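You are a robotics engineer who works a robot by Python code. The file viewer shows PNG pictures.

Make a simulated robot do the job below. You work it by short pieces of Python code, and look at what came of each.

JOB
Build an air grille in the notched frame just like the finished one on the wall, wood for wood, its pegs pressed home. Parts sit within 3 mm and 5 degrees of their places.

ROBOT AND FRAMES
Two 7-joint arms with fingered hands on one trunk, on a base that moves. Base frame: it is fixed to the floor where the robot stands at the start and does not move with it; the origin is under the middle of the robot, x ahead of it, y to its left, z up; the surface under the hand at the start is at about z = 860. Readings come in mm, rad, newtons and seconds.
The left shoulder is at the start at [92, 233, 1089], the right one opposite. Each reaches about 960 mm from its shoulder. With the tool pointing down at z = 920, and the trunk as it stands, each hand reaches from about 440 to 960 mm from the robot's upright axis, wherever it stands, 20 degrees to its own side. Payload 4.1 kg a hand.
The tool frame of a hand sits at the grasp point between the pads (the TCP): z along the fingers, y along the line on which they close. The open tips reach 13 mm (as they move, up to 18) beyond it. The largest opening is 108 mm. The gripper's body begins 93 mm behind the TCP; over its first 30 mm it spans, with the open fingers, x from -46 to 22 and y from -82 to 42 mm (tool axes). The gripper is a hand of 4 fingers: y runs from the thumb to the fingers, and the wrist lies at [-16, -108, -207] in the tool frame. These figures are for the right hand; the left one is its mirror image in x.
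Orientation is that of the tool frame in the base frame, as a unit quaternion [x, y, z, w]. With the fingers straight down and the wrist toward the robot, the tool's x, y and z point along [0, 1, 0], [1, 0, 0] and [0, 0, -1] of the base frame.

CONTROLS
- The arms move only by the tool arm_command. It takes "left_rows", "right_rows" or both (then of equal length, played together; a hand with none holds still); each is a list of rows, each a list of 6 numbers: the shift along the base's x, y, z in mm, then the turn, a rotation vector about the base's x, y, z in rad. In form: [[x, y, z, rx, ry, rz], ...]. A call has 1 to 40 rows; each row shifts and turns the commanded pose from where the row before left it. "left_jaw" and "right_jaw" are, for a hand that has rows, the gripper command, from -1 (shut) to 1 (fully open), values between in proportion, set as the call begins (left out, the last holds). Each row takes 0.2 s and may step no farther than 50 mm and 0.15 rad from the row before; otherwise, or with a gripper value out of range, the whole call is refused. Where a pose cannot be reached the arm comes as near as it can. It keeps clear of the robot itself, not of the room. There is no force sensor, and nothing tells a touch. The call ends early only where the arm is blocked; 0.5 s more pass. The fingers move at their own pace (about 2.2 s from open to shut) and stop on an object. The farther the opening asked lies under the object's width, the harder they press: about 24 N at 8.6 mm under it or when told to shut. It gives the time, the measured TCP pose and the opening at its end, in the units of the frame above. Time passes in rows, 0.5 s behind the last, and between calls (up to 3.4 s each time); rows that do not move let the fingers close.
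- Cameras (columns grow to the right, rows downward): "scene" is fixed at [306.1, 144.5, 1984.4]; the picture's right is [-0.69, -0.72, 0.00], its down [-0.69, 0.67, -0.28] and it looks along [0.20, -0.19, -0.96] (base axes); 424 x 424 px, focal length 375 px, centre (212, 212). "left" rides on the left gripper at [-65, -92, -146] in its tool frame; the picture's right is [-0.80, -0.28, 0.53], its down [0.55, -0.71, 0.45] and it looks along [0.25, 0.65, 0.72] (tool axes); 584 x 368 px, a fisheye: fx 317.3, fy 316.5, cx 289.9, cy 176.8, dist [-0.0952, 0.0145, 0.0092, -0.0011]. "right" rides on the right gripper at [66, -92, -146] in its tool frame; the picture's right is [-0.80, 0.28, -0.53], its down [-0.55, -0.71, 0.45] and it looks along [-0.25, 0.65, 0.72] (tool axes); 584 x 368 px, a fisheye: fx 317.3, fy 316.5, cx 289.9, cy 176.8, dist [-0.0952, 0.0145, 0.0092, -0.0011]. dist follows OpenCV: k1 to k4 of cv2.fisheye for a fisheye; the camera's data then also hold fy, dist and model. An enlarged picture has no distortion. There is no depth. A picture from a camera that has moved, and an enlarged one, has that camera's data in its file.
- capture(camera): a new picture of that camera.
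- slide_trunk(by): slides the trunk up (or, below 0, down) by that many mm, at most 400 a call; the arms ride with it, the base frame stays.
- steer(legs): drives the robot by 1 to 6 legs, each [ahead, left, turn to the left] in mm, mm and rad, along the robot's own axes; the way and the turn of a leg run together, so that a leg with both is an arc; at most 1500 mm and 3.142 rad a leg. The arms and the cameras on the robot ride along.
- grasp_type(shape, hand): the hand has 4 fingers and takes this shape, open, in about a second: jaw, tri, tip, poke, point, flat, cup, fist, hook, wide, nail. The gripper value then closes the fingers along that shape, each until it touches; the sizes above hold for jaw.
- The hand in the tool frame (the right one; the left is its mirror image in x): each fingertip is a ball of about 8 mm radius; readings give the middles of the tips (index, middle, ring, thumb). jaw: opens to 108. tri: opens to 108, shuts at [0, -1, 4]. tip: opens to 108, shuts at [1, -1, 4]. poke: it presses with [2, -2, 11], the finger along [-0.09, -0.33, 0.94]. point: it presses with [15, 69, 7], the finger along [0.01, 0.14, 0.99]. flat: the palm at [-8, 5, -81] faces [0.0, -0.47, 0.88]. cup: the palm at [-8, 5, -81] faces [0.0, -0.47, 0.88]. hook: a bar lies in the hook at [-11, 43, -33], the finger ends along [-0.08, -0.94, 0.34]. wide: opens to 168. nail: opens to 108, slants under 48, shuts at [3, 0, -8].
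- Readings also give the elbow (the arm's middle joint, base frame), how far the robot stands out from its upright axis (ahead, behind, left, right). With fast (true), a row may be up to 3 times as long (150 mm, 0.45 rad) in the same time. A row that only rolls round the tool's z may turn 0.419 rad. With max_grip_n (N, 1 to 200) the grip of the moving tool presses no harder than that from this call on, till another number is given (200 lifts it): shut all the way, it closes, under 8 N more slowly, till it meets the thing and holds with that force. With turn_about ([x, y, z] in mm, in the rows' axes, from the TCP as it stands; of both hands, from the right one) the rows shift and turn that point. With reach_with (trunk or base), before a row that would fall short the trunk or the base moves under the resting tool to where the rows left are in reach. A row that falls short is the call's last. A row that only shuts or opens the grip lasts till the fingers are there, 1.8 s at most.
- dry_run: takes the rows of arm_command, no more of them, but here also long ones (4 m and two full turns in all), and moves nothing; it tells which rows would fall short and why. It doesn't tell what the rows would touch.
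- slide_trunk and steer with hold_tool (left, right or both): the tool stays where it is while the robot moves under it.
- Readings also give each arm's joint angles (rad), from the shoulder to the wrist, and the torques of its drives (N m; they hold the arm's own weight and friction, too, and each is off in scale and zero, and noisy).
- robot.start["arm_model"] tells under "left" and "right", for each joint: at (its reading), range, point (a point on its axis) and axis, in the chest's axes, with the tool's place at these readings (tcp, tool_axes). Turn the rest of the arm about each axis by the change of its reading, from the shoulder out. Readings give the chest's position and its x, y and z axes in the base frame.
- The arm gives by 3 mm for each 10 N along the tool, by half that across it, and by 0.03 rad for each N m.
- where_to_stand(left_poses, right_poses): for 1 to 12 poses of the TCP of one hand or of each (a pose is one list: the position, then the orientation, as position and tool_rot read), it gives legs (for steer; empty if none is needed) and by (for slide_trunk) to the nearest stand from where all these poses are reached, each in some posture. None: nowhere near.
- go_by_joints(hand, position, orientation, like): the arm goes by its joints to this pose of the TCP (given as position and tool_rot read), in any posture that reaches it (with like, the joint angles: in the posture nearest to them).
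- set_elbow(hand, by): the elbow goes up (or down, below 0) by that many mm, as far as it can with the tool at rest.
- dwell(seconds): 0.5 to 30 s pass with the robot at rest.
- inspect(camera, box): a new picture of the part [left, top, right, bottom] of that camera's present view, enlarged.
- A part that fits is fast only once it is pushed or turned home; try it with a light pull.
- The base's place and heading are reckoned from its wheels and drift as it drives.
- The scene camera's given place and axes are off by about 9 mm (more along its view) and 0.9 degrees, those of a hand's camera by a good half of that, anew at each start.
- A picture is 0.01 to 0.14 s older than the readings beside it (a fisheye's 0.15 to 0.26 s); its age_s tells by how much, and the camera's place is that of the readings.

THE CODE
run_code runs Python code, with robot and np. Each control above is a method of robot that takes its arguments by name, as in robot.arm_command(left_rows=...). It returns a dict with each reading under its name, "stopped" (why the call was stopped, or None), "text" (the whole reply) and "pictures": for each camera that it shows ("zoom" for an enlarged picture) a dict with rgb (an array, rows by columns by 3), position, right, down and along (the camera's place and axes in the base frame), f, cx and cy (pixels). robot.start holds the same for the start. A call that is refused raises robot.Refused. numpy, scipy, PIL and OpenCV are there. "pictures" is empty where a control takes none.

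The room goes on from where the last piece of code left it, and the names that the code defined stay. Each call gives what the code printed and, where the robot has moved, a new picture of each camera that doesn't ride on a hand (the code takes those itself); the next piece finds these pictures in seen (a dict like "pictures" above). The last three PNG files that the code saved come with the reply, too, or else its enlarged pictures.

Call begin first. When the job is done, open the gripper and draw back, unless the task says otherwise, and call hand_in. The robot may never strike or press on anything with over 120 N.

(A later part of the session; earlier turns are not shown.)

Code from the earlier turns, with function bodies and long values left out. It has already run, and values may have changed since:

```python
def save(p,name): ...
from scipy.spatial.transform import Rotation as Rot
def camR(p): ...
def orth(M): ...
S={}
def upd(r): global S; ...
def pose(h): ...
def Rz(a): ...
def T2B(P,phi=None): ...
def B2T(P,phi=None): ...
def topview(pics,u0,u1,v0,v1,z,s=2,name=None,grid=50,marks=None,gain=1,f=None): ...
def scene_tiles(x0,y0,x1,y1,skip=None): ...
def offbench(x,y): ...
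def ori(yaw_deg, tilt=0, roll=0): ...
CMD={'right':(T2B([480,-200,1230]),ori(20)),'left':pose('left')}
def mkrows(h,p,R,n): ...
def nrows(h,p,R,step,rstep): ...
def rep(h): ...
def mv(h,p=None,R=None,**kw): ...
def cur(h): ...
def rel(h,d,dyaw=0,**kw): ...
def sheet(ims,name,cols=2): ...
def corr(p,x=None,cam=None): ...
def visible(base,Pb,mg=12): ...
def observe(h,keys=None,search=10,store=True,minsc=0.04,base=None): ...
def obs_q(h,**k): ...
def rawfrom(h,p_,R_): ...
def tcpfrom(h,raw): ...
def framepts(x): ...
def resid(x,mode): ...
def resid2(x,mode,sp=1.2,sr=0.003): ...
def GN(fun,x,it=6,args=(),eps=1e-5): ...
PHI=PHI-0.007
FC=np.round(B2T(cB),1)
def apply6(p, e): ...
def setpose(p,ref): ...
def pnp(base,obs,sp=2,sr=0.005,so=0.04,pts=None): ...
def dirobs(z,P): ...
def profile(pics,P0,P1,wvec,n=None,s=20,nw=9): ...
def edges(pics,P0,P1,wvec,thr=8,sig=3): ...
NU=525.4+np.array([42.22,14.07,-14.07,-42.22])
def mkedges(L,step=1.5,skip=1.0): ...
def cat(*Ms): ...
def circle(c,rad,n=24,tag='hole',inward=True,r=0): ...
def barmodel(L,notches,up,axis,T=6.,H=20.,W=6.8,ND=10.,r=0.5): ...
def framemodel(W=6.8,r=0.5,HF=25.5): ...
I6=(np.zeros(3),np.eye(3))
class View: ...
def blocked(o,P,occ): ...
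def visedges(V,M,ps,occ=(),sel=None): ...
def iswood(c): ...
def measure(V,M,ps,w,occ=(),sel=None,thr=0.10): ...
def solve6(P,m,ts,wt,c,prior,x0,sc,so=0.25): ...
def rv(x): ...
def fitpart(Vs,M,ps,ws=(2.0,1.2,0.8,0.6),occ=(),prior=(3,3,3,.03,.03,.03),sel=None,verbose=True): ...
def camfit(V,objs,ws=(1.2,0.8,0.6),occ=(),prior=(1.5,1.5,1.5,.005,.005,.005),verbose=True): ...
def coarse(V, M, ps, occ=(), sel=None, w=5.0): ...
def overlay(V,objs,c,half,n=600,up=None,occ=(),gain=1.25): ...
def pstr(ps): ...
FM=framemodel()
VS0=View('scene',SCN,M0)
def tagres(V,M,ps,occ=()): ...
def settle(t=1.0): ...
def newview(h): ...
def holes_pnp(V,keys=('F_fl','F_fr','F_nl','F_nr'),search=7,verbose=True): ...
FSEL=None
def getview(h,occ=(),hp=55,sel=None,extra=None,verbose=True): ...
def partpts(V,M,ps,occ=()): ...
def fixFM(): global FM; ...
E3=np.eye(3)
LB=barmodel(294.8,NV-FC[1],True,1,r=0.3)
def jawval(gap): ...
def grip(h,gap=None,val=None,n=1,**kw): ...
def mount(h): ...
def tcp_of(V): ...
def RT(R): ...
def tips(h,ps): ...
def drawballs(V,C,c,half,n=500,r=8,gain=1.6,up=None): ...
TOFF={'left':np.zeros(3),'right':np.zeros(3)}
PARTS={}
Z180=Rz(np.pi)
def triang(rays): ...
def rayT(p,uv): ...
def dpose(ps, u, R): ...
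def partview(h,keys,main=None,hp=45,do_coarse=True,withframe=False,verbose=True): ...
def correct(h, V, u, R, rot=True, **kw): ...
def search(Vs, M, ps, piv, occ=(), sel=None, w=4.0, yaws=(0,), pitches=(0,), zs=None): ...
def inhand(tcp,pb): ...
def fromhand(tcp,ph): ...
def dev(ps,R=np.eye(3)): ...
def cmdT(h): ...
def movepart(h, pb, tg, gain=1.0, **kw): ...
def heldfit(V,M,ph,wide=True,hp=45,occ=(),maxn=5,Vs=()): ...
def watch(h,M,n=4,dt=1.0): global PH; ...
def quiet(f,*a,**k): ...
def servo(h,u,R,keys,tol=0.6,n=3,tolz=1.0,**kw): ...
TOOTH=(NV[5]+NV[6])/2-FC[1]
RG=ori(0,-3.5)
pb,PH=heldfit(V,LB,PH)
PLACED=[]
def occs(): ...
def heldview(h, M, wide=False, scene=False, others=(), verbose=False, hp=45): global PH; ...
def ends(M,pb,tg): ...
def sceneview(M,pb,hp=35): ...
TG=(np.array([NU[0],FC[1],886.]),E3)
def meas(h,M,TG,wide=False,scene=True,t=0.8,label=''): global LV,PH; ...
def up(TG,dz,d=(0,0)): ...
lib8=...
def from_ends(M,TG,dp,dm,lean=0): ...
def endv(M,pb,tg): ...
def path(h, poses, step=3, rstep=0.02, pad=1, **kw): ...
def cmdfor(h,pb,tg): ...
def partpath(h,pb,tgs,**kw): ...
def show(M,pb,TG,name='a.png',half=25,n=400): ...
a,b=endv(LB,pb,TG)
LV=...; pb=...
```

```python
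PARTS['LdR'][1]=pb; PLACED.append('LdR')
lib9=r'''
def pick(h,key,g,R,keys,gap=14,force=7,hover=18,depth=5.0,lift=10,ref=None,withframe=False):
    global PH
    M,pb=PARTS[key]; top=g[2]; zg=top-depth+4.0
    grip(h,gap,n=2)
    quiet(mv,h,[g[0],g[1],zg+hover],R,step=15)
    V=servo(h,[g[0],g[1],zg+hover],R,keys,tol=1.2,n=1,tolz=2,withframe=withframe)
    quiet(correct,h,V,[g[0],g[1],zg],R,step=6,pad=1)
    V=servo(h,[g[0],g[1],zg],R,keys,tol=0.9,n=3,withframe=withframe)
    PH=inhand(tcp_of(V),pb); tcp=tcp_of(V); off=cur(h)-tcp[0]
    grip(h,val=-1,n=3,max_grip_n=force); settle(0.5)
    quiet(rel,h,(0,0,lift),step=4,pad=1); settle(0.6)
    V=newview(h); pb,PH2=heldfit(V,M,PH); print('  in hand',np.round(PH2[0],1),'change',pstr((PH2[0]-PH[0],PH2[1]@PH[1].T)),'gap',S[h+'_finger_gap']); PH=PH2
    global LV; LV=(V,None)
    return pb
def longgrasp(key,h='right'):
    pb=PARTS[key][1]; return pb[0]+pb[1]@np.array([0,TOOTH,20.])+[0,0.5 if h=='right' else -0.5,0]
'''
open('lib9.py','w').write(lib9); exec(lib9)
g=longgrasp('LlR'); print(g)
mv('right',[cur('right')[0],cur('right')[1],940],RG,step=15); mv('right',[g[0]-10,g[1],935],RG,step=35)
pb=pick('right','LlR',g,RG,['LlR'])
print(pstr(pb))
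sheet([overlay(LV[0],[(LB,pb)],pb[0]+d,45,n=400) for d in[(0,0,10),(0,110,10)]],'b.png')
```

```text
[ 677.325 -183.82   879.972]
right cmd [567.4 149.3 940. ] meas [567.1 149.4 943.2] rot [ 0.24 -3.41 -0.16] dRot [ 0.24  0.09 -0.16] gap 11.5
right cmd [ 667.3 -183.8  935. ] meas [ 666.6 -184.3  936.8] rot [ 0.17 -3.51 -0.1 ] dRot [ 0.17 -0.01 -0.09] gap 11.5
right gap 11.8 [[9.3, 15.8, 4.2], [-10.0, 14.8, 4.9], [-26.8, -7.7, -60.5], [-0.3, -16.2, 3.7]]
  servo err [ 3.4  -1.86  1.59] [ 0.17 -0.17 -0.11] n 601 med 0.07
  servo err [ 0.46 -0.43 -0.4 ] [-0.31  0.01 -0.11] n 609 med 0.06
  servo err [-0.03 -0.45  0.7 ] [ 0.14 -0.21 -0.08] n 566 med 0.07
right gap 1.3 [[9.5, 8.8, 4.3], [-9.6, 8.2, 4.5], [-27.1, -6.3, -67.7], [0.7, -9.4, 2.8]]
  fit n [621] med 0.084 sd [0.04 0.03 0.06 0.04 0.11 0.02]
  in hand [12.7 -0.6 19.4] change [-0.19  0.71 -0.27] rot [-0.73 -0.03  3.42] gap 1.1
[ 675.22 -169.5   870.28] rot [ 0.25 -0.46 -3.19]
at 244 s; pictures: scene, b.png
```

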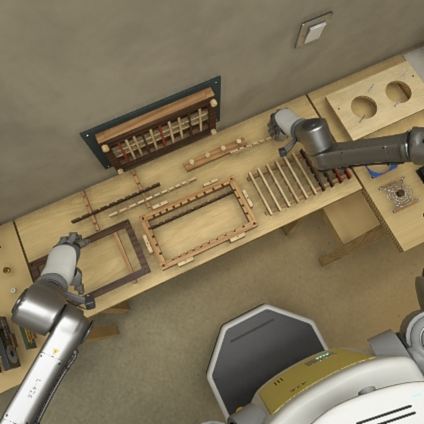

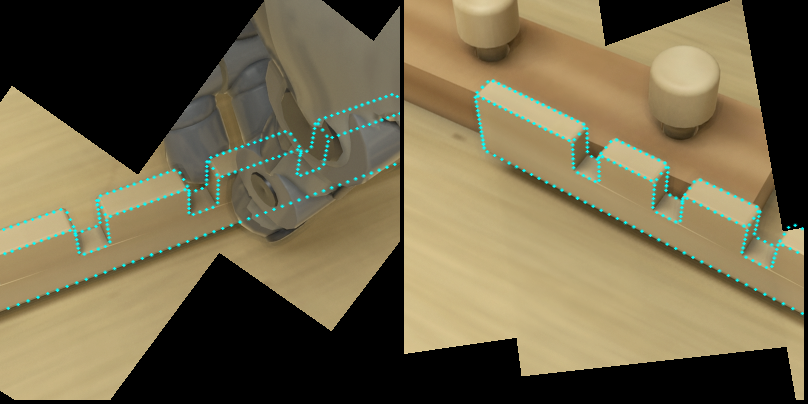

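```python
lib10=r'''
def enter(h,M,TG,first=1,pb=None,rise=8,scene=True):
    ax=M['dims'][3]; al=TG[1]@np.eye(3)[ax]; ac=np.eye(3)[1-ax]; Z=np.array([0,0,1.]); al=al*first
    def P(c1,z1,c2,z2,s):
        e1=ac*c1+Z*z1+al*s; e2=ac*c2+Z*z2+al*s
        return from_ends(M,TG,*((e1,e2) if first>0 else (e2,e1)))
    def st(pb):
        a,b=endv(M,pb,TG); a,b=(a,b) if first>0 else (b,a); return a@ac,a[2],b@ac,b[2],a@al
    def go(tgs,label,wide=False):
        nonlocal pb
        partpath(h,pb,tgs); pb=meas(h,M,TG,wide=wide,scene=scene,label=label)
        if LV[0].med>0.16 or np.abs(np.degrees(Rot.from_matrix(LV[0].slip[1]).as_rotvec())).max()>6: raise RuntimeError('check')
        return st(pb)
    if pb is None: pb=meas(h,M,TG,wide=True,scene=scene,label='start')
    c1,z1,c2,z2,s=st(pb)
    for attempt in range(4):
        if z1<-0.9: break
        for i in range(4):
            if abs(c1)<1.3 and abs(c2)<3 and -4<s<-1.2 and 0.5<z1<6: break
            c1,z1,c2,z2,s=go([P(0,3.5,0,3.5+rise,-2.5)],'aim',wide=i==0)
        c1,z1,c2,z2,s=go([P(c,z,0,z+rise,-2.5) for c,z in[(0,2),(0,0),(1.2,-1),(-1.2,-2),(0,-3.2)]],'in1')
    else: raise RuntimeError('first end not in')
    for attempt in range(5):
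        if z1<-2 and z2<-1.2: return pb
        for i in range(4):
            if z1<-2.5 and s>-0.3 and abs(c2)<1.4 and z2<6: break
            c1,z1,c2,z2,s=go([P(0,-5,0,4,min(s,0)),P(0,-5,0,3,0.7)],'slide')
            if z1<-2 and z2<-1.2: return pb
        if z1>-2: raise RuntimeError('first end came out')
        c1,z1,c2,z2,s=go([P(0,-5,c,z,0.5) for c,z in[(0,1),(0,0),(1.2,-1),(-1.2,-2.5),(0,-4)]],'in2')
    if z1<-2 and z2<-1.2: return pb
    raise RuntimeError('second end not in')
def sink(h,M,TG,pb,zs,scene=True):
    for z in zs:
        partpath(h,pb,[up(TG,z)]); pb=meas(h,M,TG,label='sink',scene=scene); a,b=endv(M,pb,TG)
        if (a[2]+b[2])/2>z+3.5: raise RuntimeError('does not sink')
    return pb
def verify(h,M,TG,z=-20,ws=(2,1.2,.8,.6),zs=None):
    global LV
    settle(); p0=up(TG,z); oc=[tuple(PARTS[k]) for k in PLACED]
    V=getview(h,occ=oc+[(M,p0)],sel=FSEL,extra=partpts(newview(h),M,p0),verbose=False); Vs=sceneview(M,p0); LV=(V,Vs)
    pb=fitpart([V,Vs],M,p0,ws=ws,occ=occs()); print('  seated:',ends(M,pb,TG)); return pb
def carry(h,pb,TG,zup,hover=9,step=25,rstep=0.1):
    z=max(zup,pb[0][2]); a=(np.r_[pb[0][:2],z],pb[1]); b=(np.r_[TG[0][:2],z],TG[1])
    ca,cb,cc=cmdfor(h,pb,a),cmdfor(h,pb,b),cmdfor(h,pb,up(TG,hover))
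    path(h,[ca],step=12,pad=0); path(h,[cb],step=step,rstep=rstep,pad=0); path(h,[cc],step=8)
'''
open('lib10.py','w').write(lib10); exec(lib10)
TG=(np.array([NU[1],FC[1],886.]),E3)
carry('right',pb,TG,925,hover=12)
pb=enter('right',LB,TG); show(LB,pb,TG)
```

```text
start +end [-3.01  0.38  3.8 ]  -end [ 3.48  0.68 15.48]  lean -0.9 | slip [-0.4  0.   0.3] [-0.6 -2.1 -1. ] cam 733 0.07
aim +end [ 0.36 -2.7   6.98]  -end [-0.3  -2.7   8.33]  lean 1.2 | slip [ 0.3 -0.3 -0.2] [1.  1.1 0.1] cam 771 0.09
aim +end [-0.41 -2.28  3.52]  -end [-1.06 -2.17 11.43]  lean 0.8 | slip [ 0.  -0.2 -0.1] [ 0.6 -0.   0. ] cam 753 0.07
in1 +end [-0.11 -2.27 -4.13]  -end [ 1.06 -2.13  4.68]  lean -0.5 | slip [-0.1 -0.   0.1] [-0.3  0.1 -0.1] cam 725 0.08
slide +end [-0.34  0.19 -5.45]  -end [-1.32  0.33  3.75]  lean 0.0 | slip [-0.   0.1  0.1] [-0.1 -0.2  0.4] cam 716 0.08
in2 +end [ 0.38 -0.3  -4.39]  -end [ 0.47 -0.3  -2.63]  lean 0.2 | slip [-0.  -0.2 -0.1] [ 0.4 -0.1 -0.2] cam 781 0.07
at 263 s; pictures: scene, a.png
```

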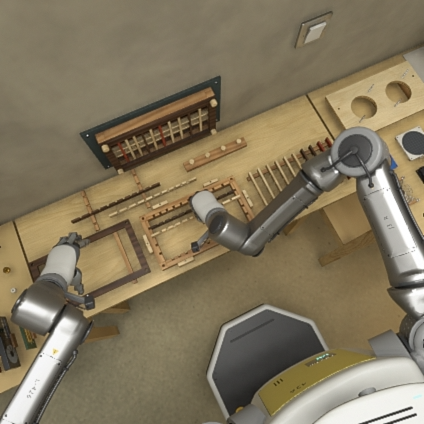

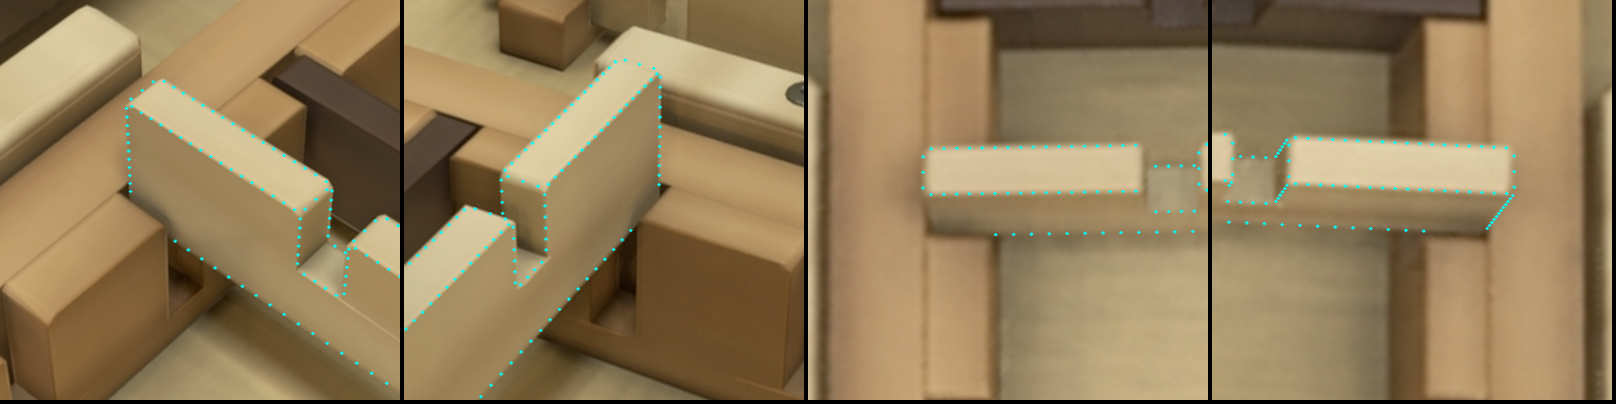

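```python
pb=sink('right',LB,TG,pb,[-11,-17.5])
grip('right',10,n=3); rel('right',(0,0,25),step=6)
pb=verify('right',LB,TG); show(LB,pb,TG)
```

```text
sink +end [ -0.58   0.44 -10.33]  -end [ -0.47   0.44 -11.29]  lean -0.2 | slip [-0.   0.1  0. ] [-0.2  0.1  0. ] cam 729 0.07
sink +end [  0.33  -0.29 -19.11]  -end [  0.42  -0.29 -17.89]  lean 0.5 | slip [-0.1 -0.4 -0.1] [ 0.6 -0.4  0. ] cam 775 0.07
right gap 11.6 [[8.4, 13.3, 5.2], [-10.3, 11.3, 4.8], [-27.2, -3.9, -70.9], [0.0, -13.0, 3.0]]
right cmd [539.  149.6 912.2] meas [540.3 149.2 913.1] rot [ 1.43 -3.71  2.29] dRot [ 0.18 -0.12  0.02] gap 8.7
  fit n [613, 354] med 0.137 sd [0.04 0.03 0.07 0.05 0.1  0.02]
  seated: +end [  1.04  -0.58 -21.36]  -end [ -0.31  -0.57 -20.01]  lean 0.5
at 271 s; pictures: scene, a.png
```

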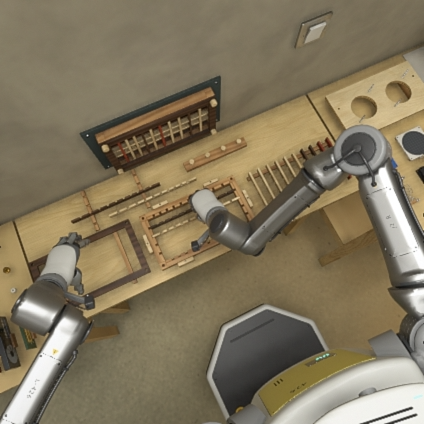

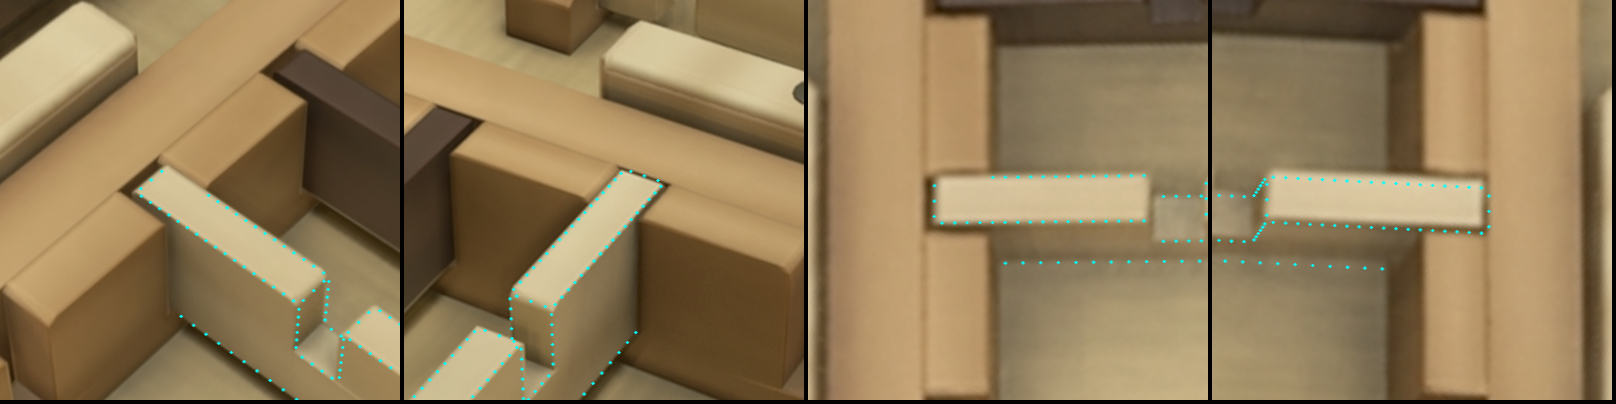

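```python
lib11=r'''
SCNP=VS0.pic()
def sceneview(M=None,pb=None,hp=35,verbose=False):
    global SCNP
    V=newview('scene'); V.base=setpose(V.base,SCNP); V.o=B2T(SCNP['position']); V.M=B2T(orth(camR(SCNP))); V.o0=VS0.o.copy(); V.M0=VS0.M.copy()
    oc=[tuple(PARTS[k]) for k in PLACED]+([(M,pb)] if M is not None else [])
    if M is not None: V.cover(partpts(V,M,pb),hp=hp,maxn=4)
    V.cover(partpts(V,FM,I6),hp=hp,maxn=3)
    camfit(V,[(FM,I6,FSEL)],ws=(1.2,.8,.6),occ=oc,prior=(1.5,1.5,.1,.0002,.0002,.004),verbose=verbose)
    if V.med<0.14 and V.n>150: SCNP=V.pic()
    return V
def meas(h,M,TG,wide=False,scene=True,t=0.8,label=''):
    global LV
    if t: settle(t)
    V,pb=heldview(h,M,wide=wide); Vs=None
    if scene:
        Vs=sceneview(M,pb); pb=fitpart([V,Vs],M,pb,ws=(1,.7,.6),occ=occs(),verbose=False)
    print(label,ends(M,pb,TG),'| slip',np.round(V.slip[0],1),np.round(np.degrees(Rot.from_matrix(V.slip[1]).as_rotvec()),1),'cam %d %.2f'%(V.n,V.med))
    LV=(V,Vs); return pb
'''
open('lib11.py','w').write(lib11); exec(lib11)
Vs=sceneview(LB,pb,verbose=True)
pb=verify('right',LB,TG); PARTS['LlR'][1]=pb; PLACED.append('LlR')
mv('right',[cur('right')[0],cur('right')[1],950],step=15); mv('right',(500,-150,1020),30); settle()
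Vs=sceneview(verbose=True)
M1=[Vs.pic(p) for p in scene_tiles(60,130,270,270,offbench)]
topview(M1,420,780,-100,540,880,2,'a.png');
```

```text
cam scene n 652 med 0.091 d [-0.6  0.2  0. ] [-0.   -0.   -0.08] sd [0.22 0.24 0.09]
  fit n [615, 353] med 0.072 sd [0.04 0.03 0.06 0.04 0.09 0.02]
  seated: +end [  0.36  -0.64 -20.14]  -end [ -0.15  -0.64 -20.26]  lean 0.3
right cmd [539.  149.6 950. ] meas [539.8 146.3 951.2] rot [ 1.43 -3.71  2.29] dRot [ 0.18 -0.12  0.02] gap 8.7
right cmd [ 500. -150. 1020.] meas [ 499.  -153.  1021.1] rot [ 0.22 -0.3  29.84] dRot [ 0.28 -0.23 -0.16] gap 8.7
  cam scene n 832 med 0.088 d [-0.6  0.2  0. ] [-0.   -0.   -0.08] sd [0.22 0.24 0.09]
at 276 s; pictures: scene, a.png
```

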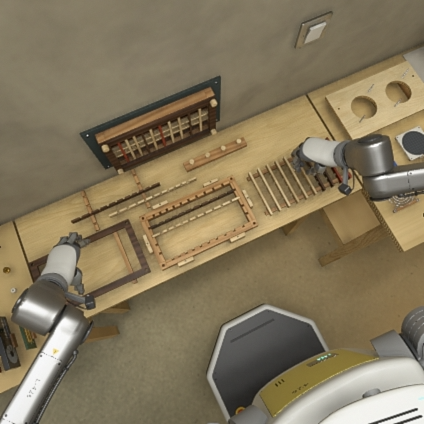

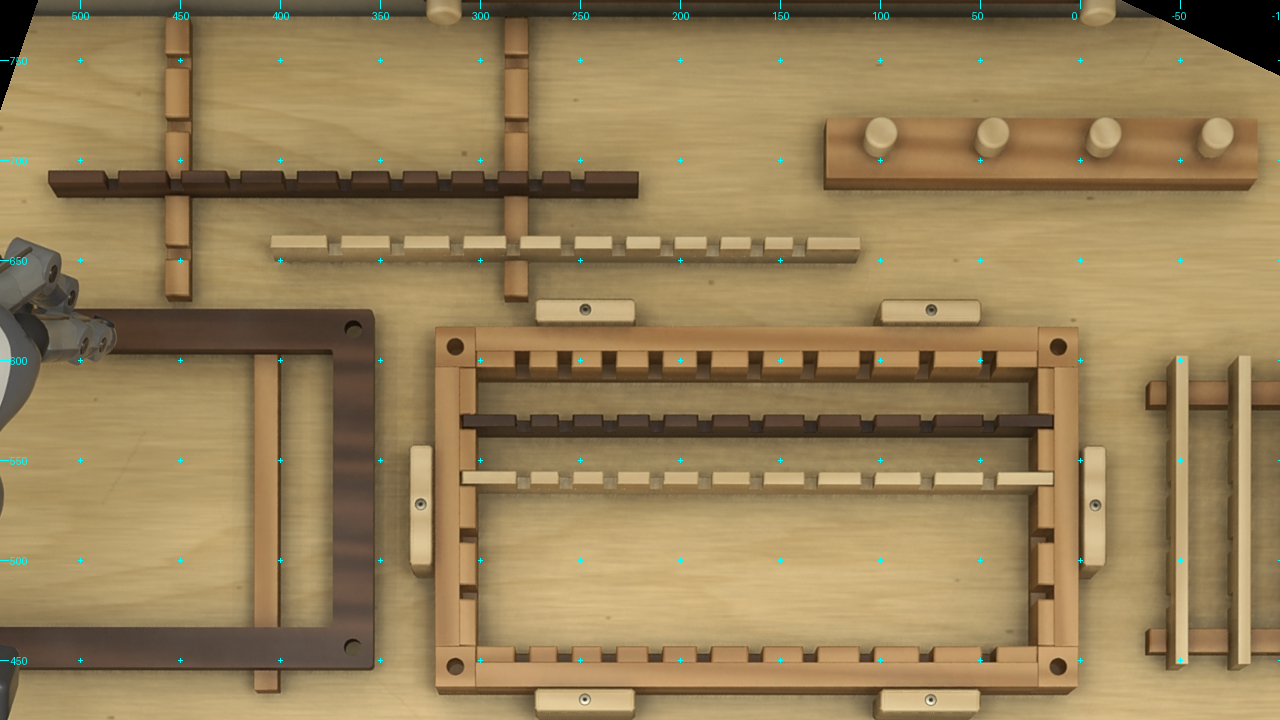

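```python
mv('left',(560,330,980),0)
upd(robot.grasp_type(shape='tri',hand='left')); grip('left',12,n=3)
mv('left',(560,240,920),0,step=20); mv('right',(600,0,950),ori(90,-20)); settle()
oc=[tuple(PARTS[k]) for k in PLACED]
VR=getview('right',occ=oc); VL=getview('left',occ=oc)
ps=tcp_of(VL); print(dev(ps,RT(CMD['left'][1]))); Cc=tips('left',ps)[[0,1,3]]
sheet([drawballs(VL,Cc,Cc.mean(0),30),drawballs(VR,Cc,Cc.mean(0),30)],'a.png')
```

```text
left cmd [560. 330. 980.] meas [560.3 333.3 976.3] rot [-0.09  0.07 -0.16] dRot [-0.09  0.07 -0.16] gap 107.5
left gap 13.0 [[-8.9, 13.2, 3.1], [9.2, 13.5, 4.5], [26.9, -8.2, -59.3], [-0.2, -13.9, 2.3]]
left cmd [560. 240. 920.] meas [562.  241.  920.4] rot [ 0.11  0.35 -0.  ] dRot [ 0.11  0.35 -0.  ] gap 13.0
right cmd [600.   0. 950.] meas [601.1  -0.2 950.9] rot [ 15.96 -15.67  88.73] dRot [ 0.17  0.23 -0.22] gap 8.7
  holes ['F_fl', 'F_fr', 'F_nl', 'F_nr']
  cam right n 1260 med 0.108 d [-1.   0.3 -0.6] [-0.1   0.06 -0.09] sd [0.08 0.04 0.07]
  holes ['F_fr']
  cam left n 664 med 0.100 d [-0.1 -0.1  0.8] [-0.19  0.11 -0.07] sd [0.2  0.12 0.09]
[563.88 241.22 918.53] rot [-0.2   0.21 -0.33]
at 287 s; pictures: scene, a.png
```

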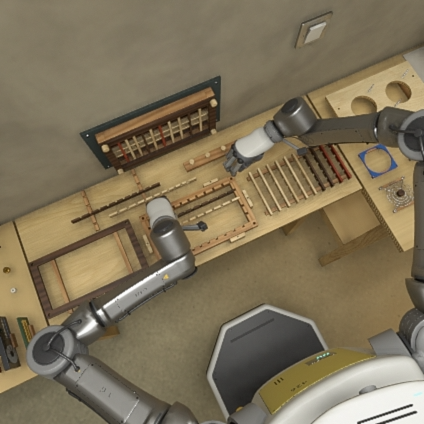

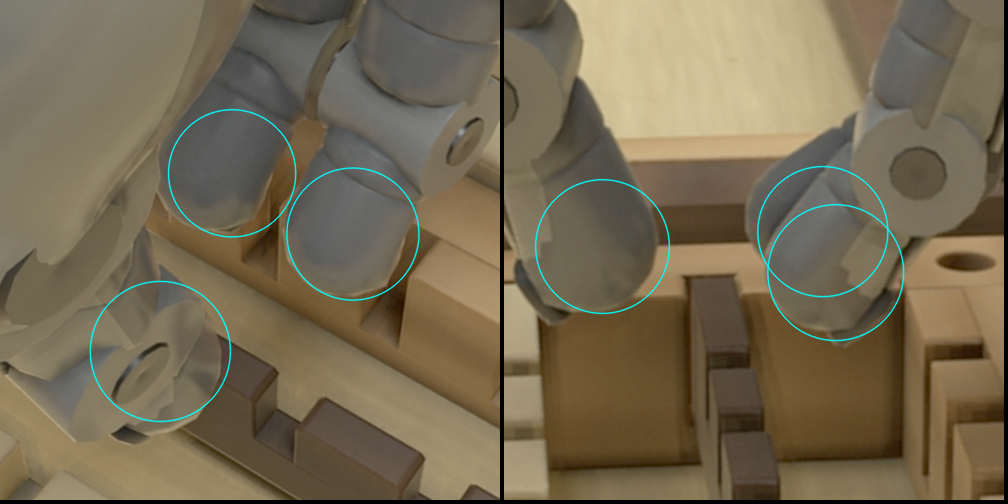

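```python
TOFF['left']=np.array([-0.7,1.5,0.3])
mv('right',(540,-140,980),ori(90,-3.5))
Vs=sceneview()
for k in('LlL','LdL'):
    PARTS[k][1]=fitpart([View('scene',Vs.pic(),M1)],LB,PARTS[k][1],ws=(1.5,1,.7,.6),prior=(3,3,.2,.002,.002,.03),verbose=False); print(k,dev(PARTS[k][1],Z180))
g=longgrasp('LlL','left'); print(g)
mv('left',[g[0]-5,g[1],925],RG,step=25)
pb=pick('left','LlL',g,RG,['LlL','LdL'],depth=4.5,lift=14,withframe=True)
print(dev(pb,Z180))
sheet([overlay(LV[0],[(LB,pb)],pb[0]+d,45,n=400) for d in[(0,0,10),(0,-110,10)]],'b.png')
```

```text
right cmd [ 540. -140.  980.] meas [ 538.4 -142.4  982.8] rot [ 2.92 -3.35 89.52] dRot [ 0.5  -0.25 -0.45] gap 8.7
LlL [657.66 257.36 863.44] rot [1.2  0.08 0.27]
LdL [690.15 368.31 864.06] rot [-0.02  0.01 -0.08]
[657.63  269.416 883.707]
left cmd [652.6 269.4 925. ] meas [655.6 271.2 925.5] rot [ 0.1  -3.6  -0.26] dRot [ 0.11 -0.1  -0.25] gap 13.0
left gap 12.6 [[-8.5, 15.0, 4.6], [10.6, 14.1, 3.7], [27.3, -7.8, -60.3], [-0.4, -15.2, 3.3]]
  servo err [ 1.81  1.2  -0.82] [-0.06 -0.19 -0.28] n 1327 med 0.11
  servo err [ 0.22  0.2  -0.47] [-0.04 -0.12  0.23] n 1322 med 0.11
  servo err [ 1.34 -0.63  0.57] [ 0.07 -0.14 -0.23] n 1092 med 0.11
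  servo err [-0.67 -0.52  0.85] [-0.2   0.5   0.21] n 1182 med 0.11
left gap 0.8 [[-10.3, 8.3, 4.8], [8.7, 7.6, 3.4], [25.7, -6.6, -68.5], [-0.8, -8.7, 2.3]]
  fit n [583] med 0.082 sd [0.04 0.04 0.07 0.04 0.11 0.02]
  in hand [-12.1  -1.3  19.2] change [-0.62 -0.92 -1.43] rot [-2.71 -0.08  3.09] gap 1.5
[656.22 257.8  877.89] rot [ 1.53 -2.54 -2.62]
at 300 s; pictures: scene, b.png
```

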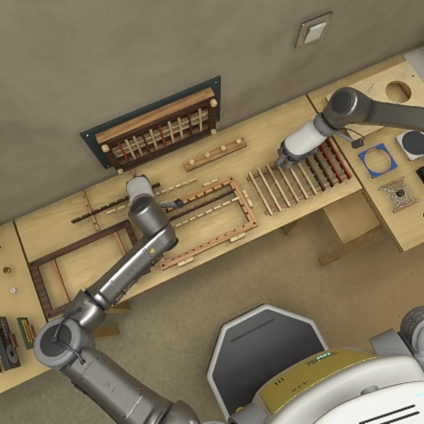

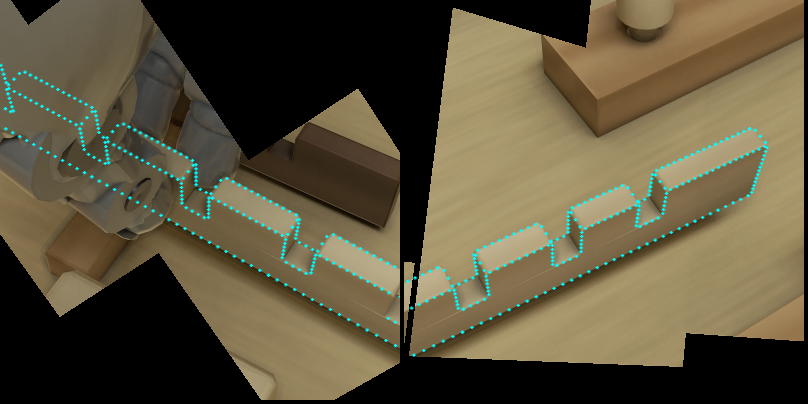

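```python
R90=Rz(np.pi/2); TX=(np.array([535,149,886.]),R90)
c1=cmdfor('left',pb,(np.r_[pb[0][:2],925],Z180)); c2=cmdfor('left',pb,(np.array([540,200,925.]),Z180)); c3=cmdfor('left',pb,up(TX,39)); c4=cmdfor('left',pb,up(TX,12))
path('left',[c1],step=10,pad=0); path('left',[c2],step=20,pad=0); path('left',[c3],step=20,rstep=0.07,pad=0); path('left',[c4],step=8)
pb=meas('left',LB,TX,wide=True); print(dev(pb,R90),rep('left'))
show(LB,pb,(TX[0],E3)); save(LV[0].base,'b.png')
```

```text
+end [2.37 2.15 7.96]  -end [ 2.26  3.85 15.94]  lean -1.5 | slip [ 0.5 -1.2  0.8] [ 4.9  2.2 -0.6] cam 576 0.10
[537.31 152.   897.95] rot [ 4.7  -1.54  0.39] left cmd [546.3 150.6 917.8] meas [548.6 149.4 918.6] rot [ -1.48   0.75 -86.95] dRot [0.03 0.01 0.1 ] gap 0.5
at 311 s; pictures: scene, a.png, b.png
```

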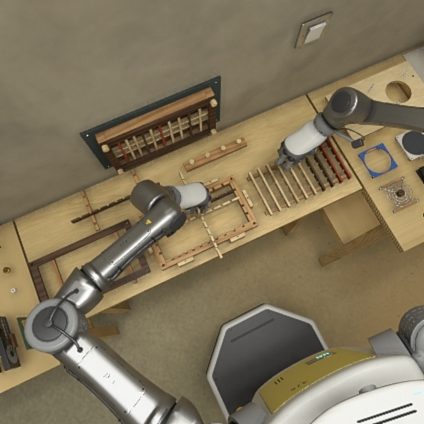

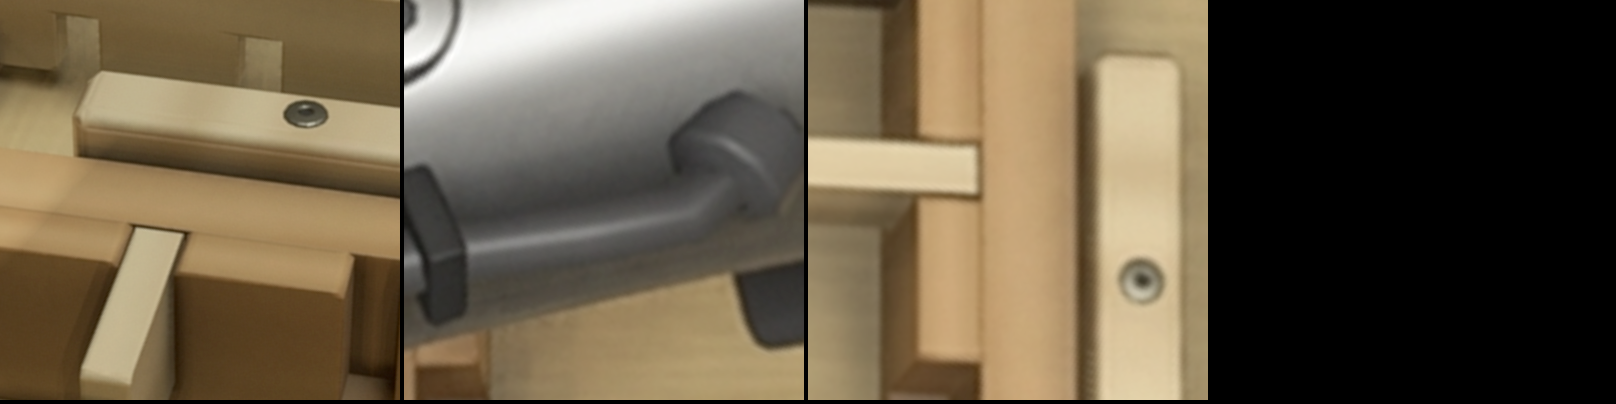

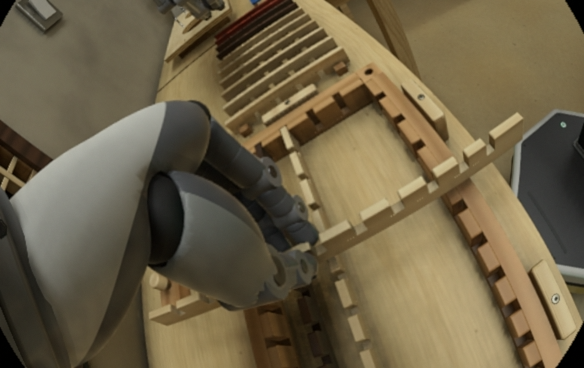

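```python
lib12=r'''
def ends(M,pb,tg):
    L,T,H,ax=M['dims']; a,b=endv(M,pb,tg); w=np.degrees(Rot.from_matrix(pb[1]@tg[1].T).as_rotvec())
    return '+end %s  -end %s  lean %.1f'%(np.round(a,2),np.round(b,2),w@tg[1][:,ax])
def lean(M,pb,tg): return np.degrees(Rot.from_matrix(pb[1]@tg[1].T).as_rotvec())@tg[1][:,M['dims'][3]]
def show(M,pb,TG,name='a.png',half=25,n=400):
    L,T,H,ax=M['dims']; e=TG[1][:,ax]*(L/2-10); V,Vs=LV; ims=[]
    for W in(V,Vs):
        if W is None: continue
        for s in(1,-1): ims.append(overlay(W,[(M,pb)],TG[0]+s*e+[0,0,3],half,n,up=T2B([1,0,0]) if W.cam=='scene' else None,occ=occs()))
    sheet([i for i in ims if (i.sum(2)>0).mean()>0.2],name,4)
'''
open('lib12.py','w').write(lib12); exec(lib12)
for z in(5,2):
    partpath('left',pb,[up(TX,z)]); pb=meas('left',LB,TX,wide=True)
partpath('left',pb,[up(TX,-0.7)],step=1.5); pb=meas('left',LB,TX,wide=True)
show(LB,pb,TX)
```

```text
+end [0.65 1.28 4.52]  -end [0.65 0.91 5.  ]  lean 0.1 | slip [0.  0.1 0.1] [-0.2  0.1  0. ] cam 724 0.11
 +end [-0.6  -0.47  0.13]  -end [-0.61 -0.65  1.59]  lean 1.2 | slip [0.  0.3 0.3] [-1.2  0.1  0.1] cam 712 0.11
 +end [-0.73 -0.03 -0.29]  -end [-0.74  2.06  0.1 ]  lean -0.2 | slip [ 0.2 -0.1 -0.1] [ 0.1  0.2 -0.4] cam 606 0.11
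at 317 s; pictures: scene, a.png
```

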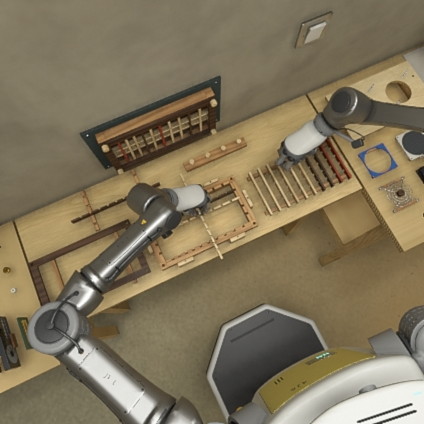

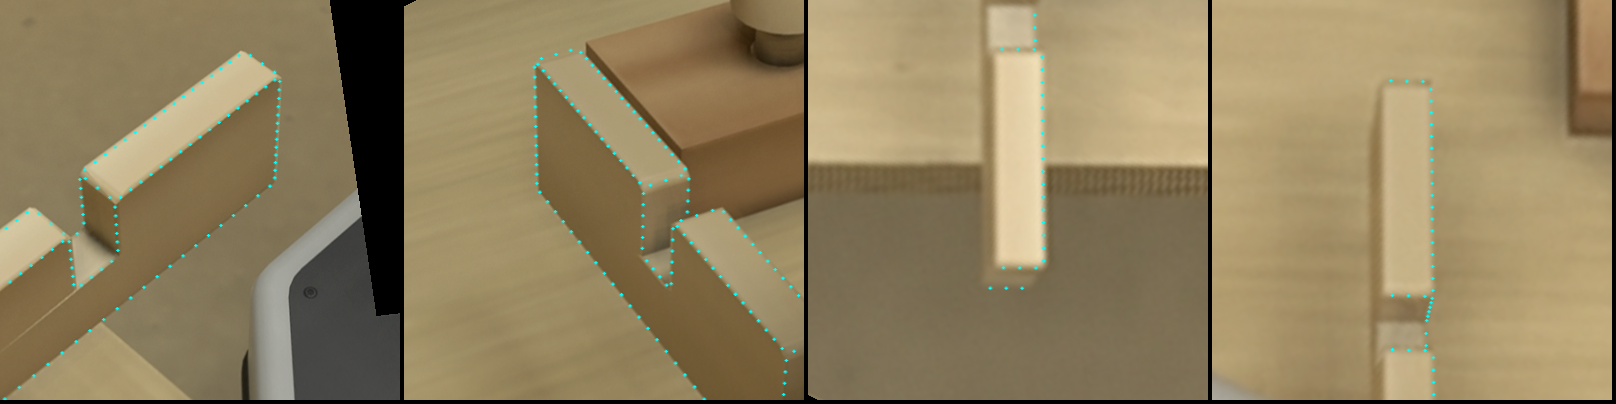

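```python
grip('left',18,n=3); rel('left',(0,0,28),step=7)
pb=verify('left',LB,TX,z=0,ws=(2.5,2,1.2,.8,.6)); PARTS['LlL'][1]=pb
show(LB,pb,TX)
mv('left',(540,250,970),ori(-90,-3.5),step=25); mv('left',(560,450,1000),ori(-30,-3.5))
```

```text
left gap 17.5 [[-10.0, 16.8, 4.9], [10.2, 17.8, 3.4], [27.3, -7.6, -60.9], [1.0, -17.4, 3.7]]
left cmd [544.6 148.1 934.3] meas [547.8 149.9 933.2] rot [ -5.87  -0.16 -87.25] dRot [-0.08  0.24  0.02] gap 17.5
  fit n [574, 184] med 0.094 sd [0.03 0.04 0.07 0.11 0.04 0.02]
  seated: +end [-0.67  0.32  0.05]  -end [-0.67  2.22 -0.22]  lean -0.1
left cmd [540. 250. 970.] meas [545.5 252.8 970.5] rot [ -2.92  -2.76 -90.05] dRot [-0.12  0.1  -0.09] gap 17.5
left cmd [ 560.  450. 1000.] meas [563.9 449.6 998.1] rot [ -1.04  -3.25 -30.08] dRot [-0.07  0.2  -0.09] gap 17.5
at 325 s; pictures: scene, a.png
```

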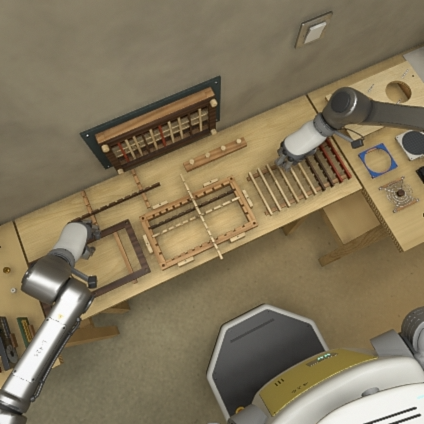

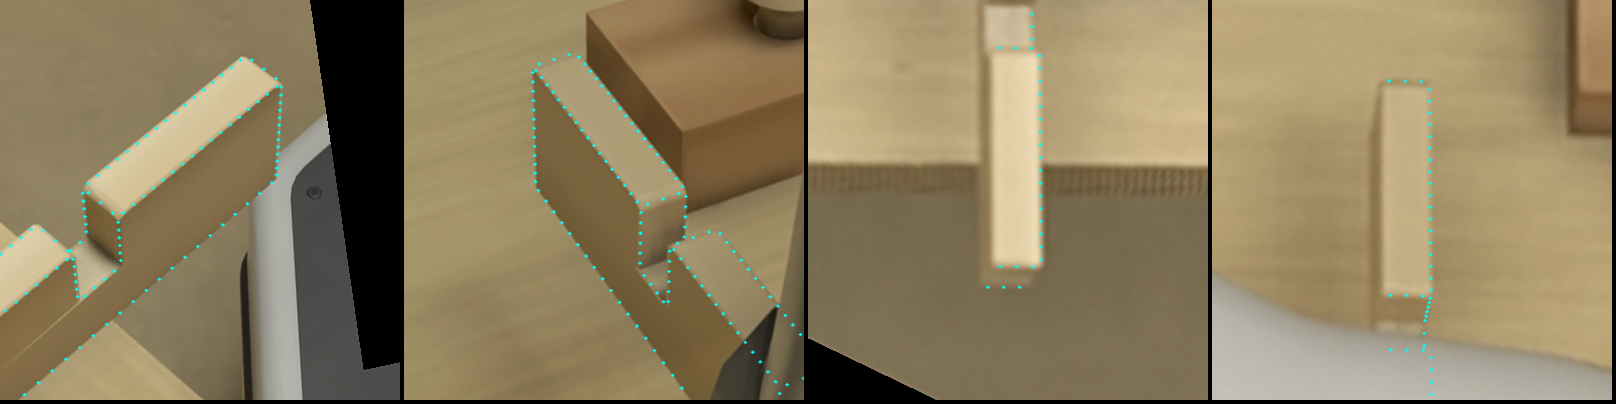

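```python
RG90=ori(90,-3.5)
pb=PARTS['LlL'][1]; g=pb[0]+pb[1]@np.array([0,TOOTH+0.8,20.]); print(g)
mv('right',[g[0],g[1]-3,950],RG90,step=30)
pb=pick('right','LlL',g,RG90,['LlL'],depth=5,lift=12,withframe=True)
print(dev(pb,R90))
TG=(np.array([NU[2],FC[1],886.]),E3)
carry('right',pb,TG,925,hover=14,rstep=0.07)
pb=meas('right',LB,TG,wide=True); show(LB,pb,TG); print(S['right_joint angles'])
```

```text
[546.522 150.298 905.903]
right cmd [546.5 147.3 950. ] meas [546.2 147.  948.9] rot [ 2.84 -2.82 89.99] dRot [0.1  0.01 0.03] gap 8.7
right gap 11.6 [[8.7, 13.9, 4.6], [-9.9, 13.7, 4.5], [-27.9, -6.8, -59.7], [0.8, -14.5, 4.5]]
  servo err [ 0.57 -0.43  0.36] [ 0.22 -0.08 -0.09] n 1035 med 0.10
  servo err [-0.72 -0.54  0.35] [-0.1   0.16 -0.08] n 1073 med 0.10
right gap 0.1 [[9.4, 7.3, 3.4], [-9.3, 7.9, 4.7], [-26.8, -7.3, -67.9], [1.0, -9.5, 2.0]]
  fit n [266] med 0.299 sd [0.08 0.13 0.17 0.29 0.11 0.07]
  in hand [12.1 -0.6 22.9] change [0.65 0.02 3.58] rot [1.   0.8  3.68] gap 0.4
[534.71 150.65 896.3 ] rot [-0.87  1.16 -3.16]
 +end [12.19 -1.86 15.01]  -end [-5.15 -1.34 12.79]  lean 0.1 | slip [-0.5  3.1 -1.7] [0.5 0.6 3.3] cam 831 0.06
[1.918, 0.454, -2.196, 2.119, 0.682, -1.087, 2.433]
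at 345 s; pictures: scene, a.png
```

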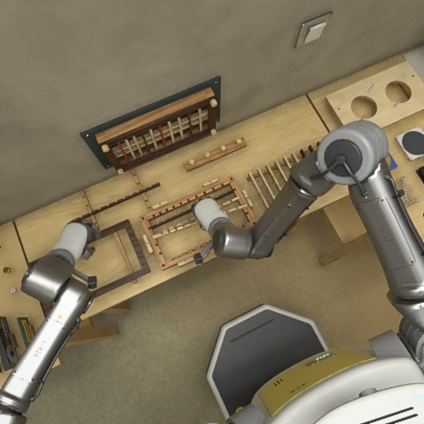

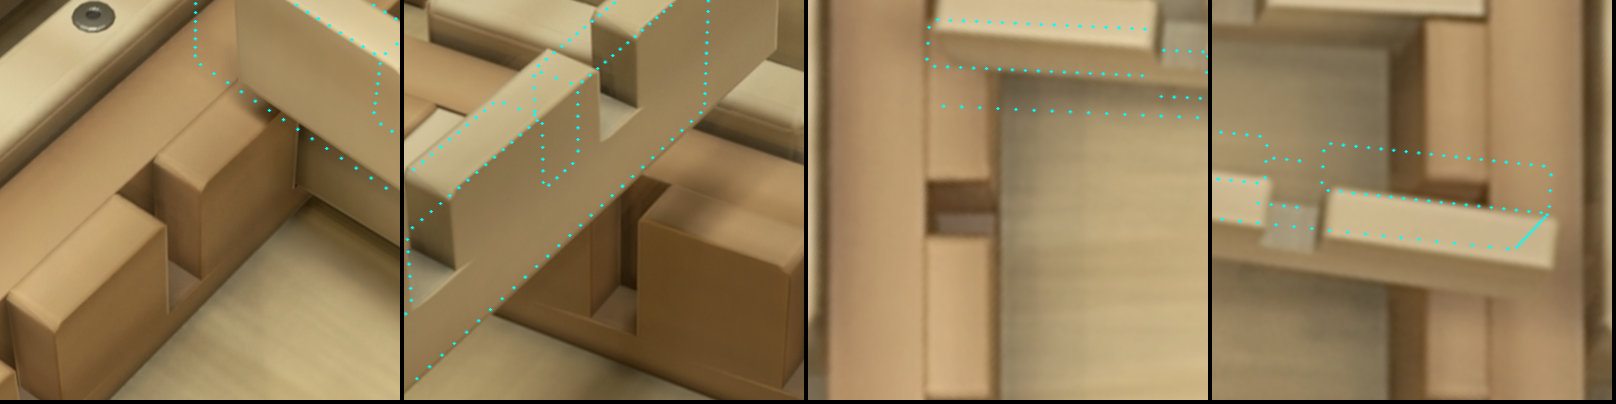

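```python
lib13=r'''
def refit(h,M,yr=8,pr=3):
    global PH,LV
    V,pb=heldview(h,M); tcp=tcp_of(V); piv=tcp[0]+tcp[1]@np.array([0,0,4.])
    p0=fromhand(tcp,PH0)
    for y in(-yr*.7,yr*.7):
        dR=Rz(np.radians(y)); V.cover(partpts(V,M,(piv+dR@(p0[0]-piv),dR@p0[1])),hp=50,maxn=3)
    b=search([V],M,p0,piv,occ=occs(),yaws=np.arange(-yr,yr+.1,.75),pitches=np.arange(-pr,pr+.1,1.0),w=3); print('  search',b[2:])
    pb=fitpart([V],M,b[1],ws=(2,1.5,1,.7,.6),occ=occs()); PH=inhand(tcp,pb); LV=(V,None); return pb
'''
open('lib13.py','w').write(lib13); exec(lib13)
PH0=(np.array([12.2,-0.5,19.5]),(RT(RG).T@E3))
pb=refit('right',LB,yr=12); print(ends(LB,pb,TG),PH[0],np.degrees(Rot.from_matrix(PH[1]@PH0[1].T).as_rotvec()))
V=LV[0]; ps=tcp_of(V); Cc=tips('right',ps)[[0,1,3]]; print((Cc-pb[0])@pb[1])
sheet([drawballs(V,Cc,Cc.mean(0),25),overlay(V,[(LB,pb)],pb[0]+[0,100,10],60,500)],'a.png',2)
```

```text
search (-9.75, -2.0, array([ 0.141, -0.716,  0.434]))
  fit n [647] med 0.113 sd [0.05 0.03 0.06 0.04 0.12 0.03]
+end [19.22 -3.73  6.56]  -end [-14.62  -1.19  25.19]  lean -0.8 [10.629  1.432 19.303] [ 0.396 -2.983  9.41 ]
[[  4.737  -0.361  14.936]
 [  8.551 -19.988  14.249]
 [ -8.229 -11.804  15.314]]
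at 345 s; pictures: a.png
```

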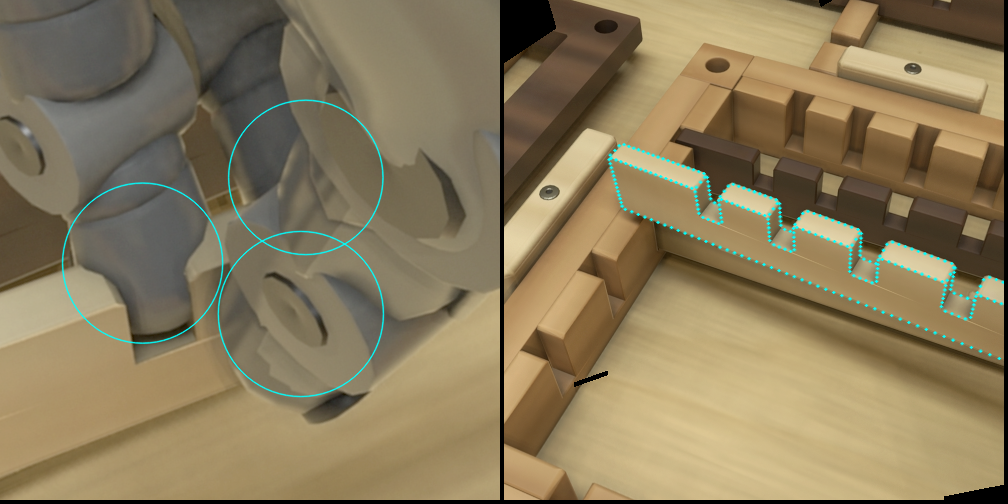

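```python
partpath('right',pb,[up(TG,14)],step=5,rstep=0.03)
pb=enter('right',LB,TG); show(LB,pb,TG)
```

```text
start +end [ 1.07  0.08 14.27]  -end [-0.71  0.08 15.19]  lean 0.4 | slip [-0.2 -0.2 -0.2] [ 0.5 -0.4  0.3] cam 890 0.06
aim +end [ 0.74 -0.93  3.23]  -end [-0.91 -0.83 10.67]  lean -0.5 | slip [0.1 0.2 0.2] [-0.8 -0.1 -0. ] cam 888 0.06
aim +end [-2.13 -2.81  4.6 ]  -end [ 1.9  -2.71 11.29]  lean 0.1 | slip [ 0.3 -0.1  0. ] [ 0.2  0.7 -0.5] cam 904 0.06
aim +end [ 2.24 -3.58  2.41]  -end [-1.91 -3.36 13.16]  lean 0.5 | slip [-0.3  0.1 -0. ] [ 0.3 -0.7  0.8] cam 903 0.06
aim +end [-0.33 -3.07  2.79]  -end [-0.45 -2.94 11.58]  lean -0.5 | slip [-0.1 -0.1  0. ] [-0.2 -0.  -0.1] cam 903 0.06
in1 +end [ 0.33 -1.7  -3.31]  -end [ 1.3  -1.61  4.03]  lean -0.5 | slip [0.2 0.1 0.1] [-0.4  0.  -0.2] cam 877 0.06
slide +end [-0.67  0.42 -3.8 ]  -end [-0.35  0.51  3.28]  lean -0.1 | slip [-0.1  0.1 -0.1] [ 0.  -0.1  0.1] cam 819 0.06
in2 +end [-0.71  0.17 -2.17]  -end [ 3.03  0.26 -8.08]  lean 2.1 | slip [ 0.5 -0.5  0.5] [ 1.5  1.8 -0.9] cam 830 0.06
at 361 s; pictures: scene, a.png
```

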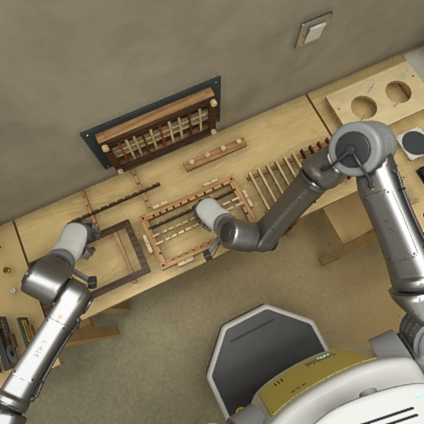

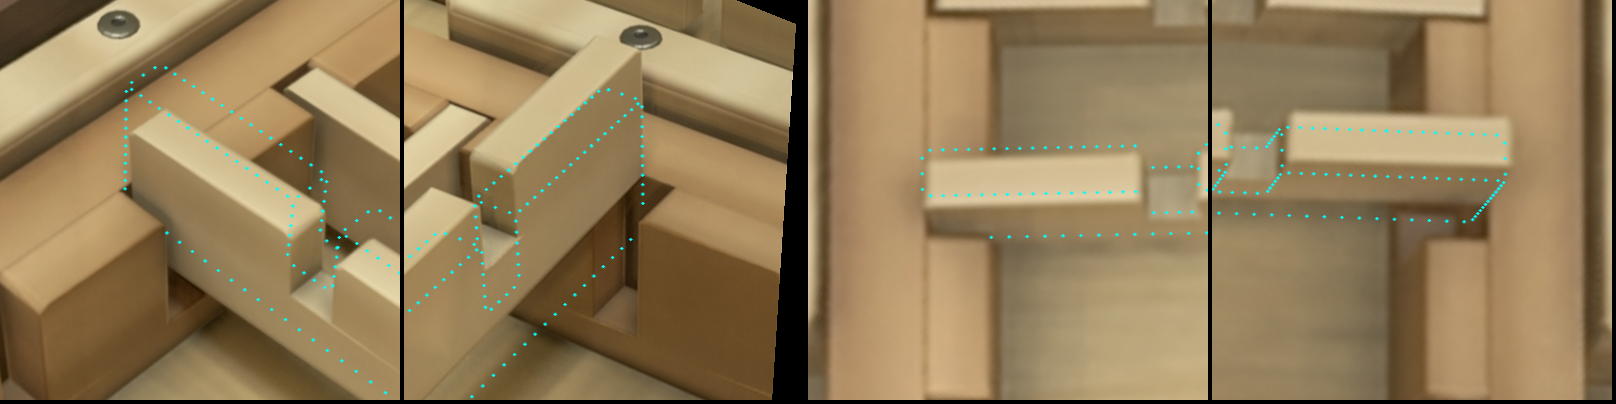

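```python
lib14=r'''
def fitq(Vs,M,pb,occ=()):
    o=[measure(V,M,pb,0.7,occ) for V in Vs]; ts=np.concatenate([a[3] for a in o]); return int((np.abs(ts)<0.25).sum()),float(np.median(np.abs(ts)))
def bestfit(Vs,M,pb,piv,occ,yr=2,pr=2.5,st=0.5):
    c=[fitpart(Vs,M,pb,ws=(1.5,1,.7,.6),occ=occ,verbose=False)]
    q=[fitq(Vs,M,c[0],occ)]
    b=search(Vs,M,pb,piv,occ=occ,yaws=np.arange(-yr,yr+.01,st),pitches=np.arange(-pr,pr+.01,st),w=2.4)
    c.append(fitpart(Vs,M,b[1],ws=(1.5,1,.7,.6),occ=occ,verbose=False)); q.append(fitq(Vs,M,c[1],occ))
    k=int(np.argmax([a[0] for a in q])); return c[k],q[k]
def heldview(h,M,wide=False,hp=45):
    global PH
    V=newview(h); quiet(holes_pnp,V); pb=fromhand(tcp_of(V),PH); oc=[tuple(PARTS[k]) for k in PLACED]
    V.cover(partpts(V,M,pb),hp=hp,maxn=5)
    V.cover(visedges(V,FM,I6,oc+[(M,pb)])[1],hp=60,maxn=5)
    if len(V.obs)<2: V.o=V.o-coarse(V,FM,I6,oc+[(M,pb)],FSEL,w=3)
    for ws in((1.5,1.0),(0.7,0.6)):
        pb=fromhand(tcp_of(V),PH); camfit(V,[(FM,I6,FSEL)],ws=ws,occ=oc+[(M,pb)],verbose=False)
    tcp=tcp_of(V); pb=fromhand(tcp,PH); k=1 if M['dims'][0]>200 else 1.8
    pb,q=bestfit([V],M,pb,tcp[0],occs(),2*k,2.5*k,0.5*k)
    if q[1]>0.17: pb,q=bestfit([V],M,fromhand(tcp,PH),tcp[0],occs(),7*k,5*k,0.75*k)
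    PH2=inhand(tcp,pb); V.slip=(PH2[0]-PH[0],PH2[1]@PH[1].T); V.q=q
    if q[1]<0.2: PH=PH2
    return V,pb
def meas(h,M,TG,wide=False,scene=True,t=0.8,label=''):
    global LV
    if t: settle(t)
    V,pb=heldview(h,M); Vs=None
    if scene:
        Vs=sceneview(M,pb); pb=fitpart([V,Vs],M,pb,ws=(1,.7,.6),occ=occs(),verbose=False)
    print(label,ends(M,pb,TG),'| slip',np.round(np.degrees(Rot.from_matrix(V.slip[1]).as_rotvec()),1),'z %.1f'%PH[0][2],'fit %d %.2f'%V.q,'cam %d %.2f'%(V.n,V.med))
    LV=(V,Vs)
    if V.q[1]>0.2 or V.med>0.17: show(M,pb,TG); raise RuntimeError('poor fit')
    return pb
'''
open('lib14.py','w').write(lib14); exec(lib14)
pb=meas('right',LB,TG); show(LB,pb,TG)
```

```text
+end [ 0.1  -0.56 -9.83]  -end [ 3.6  -0.37  0.22]  lean 1.2 | slip [-0.3 -3.1 -0.3] z 19.1 fit 498 0.13 cam 829 0.06
at 362 s; pictures: scene, a.png
```

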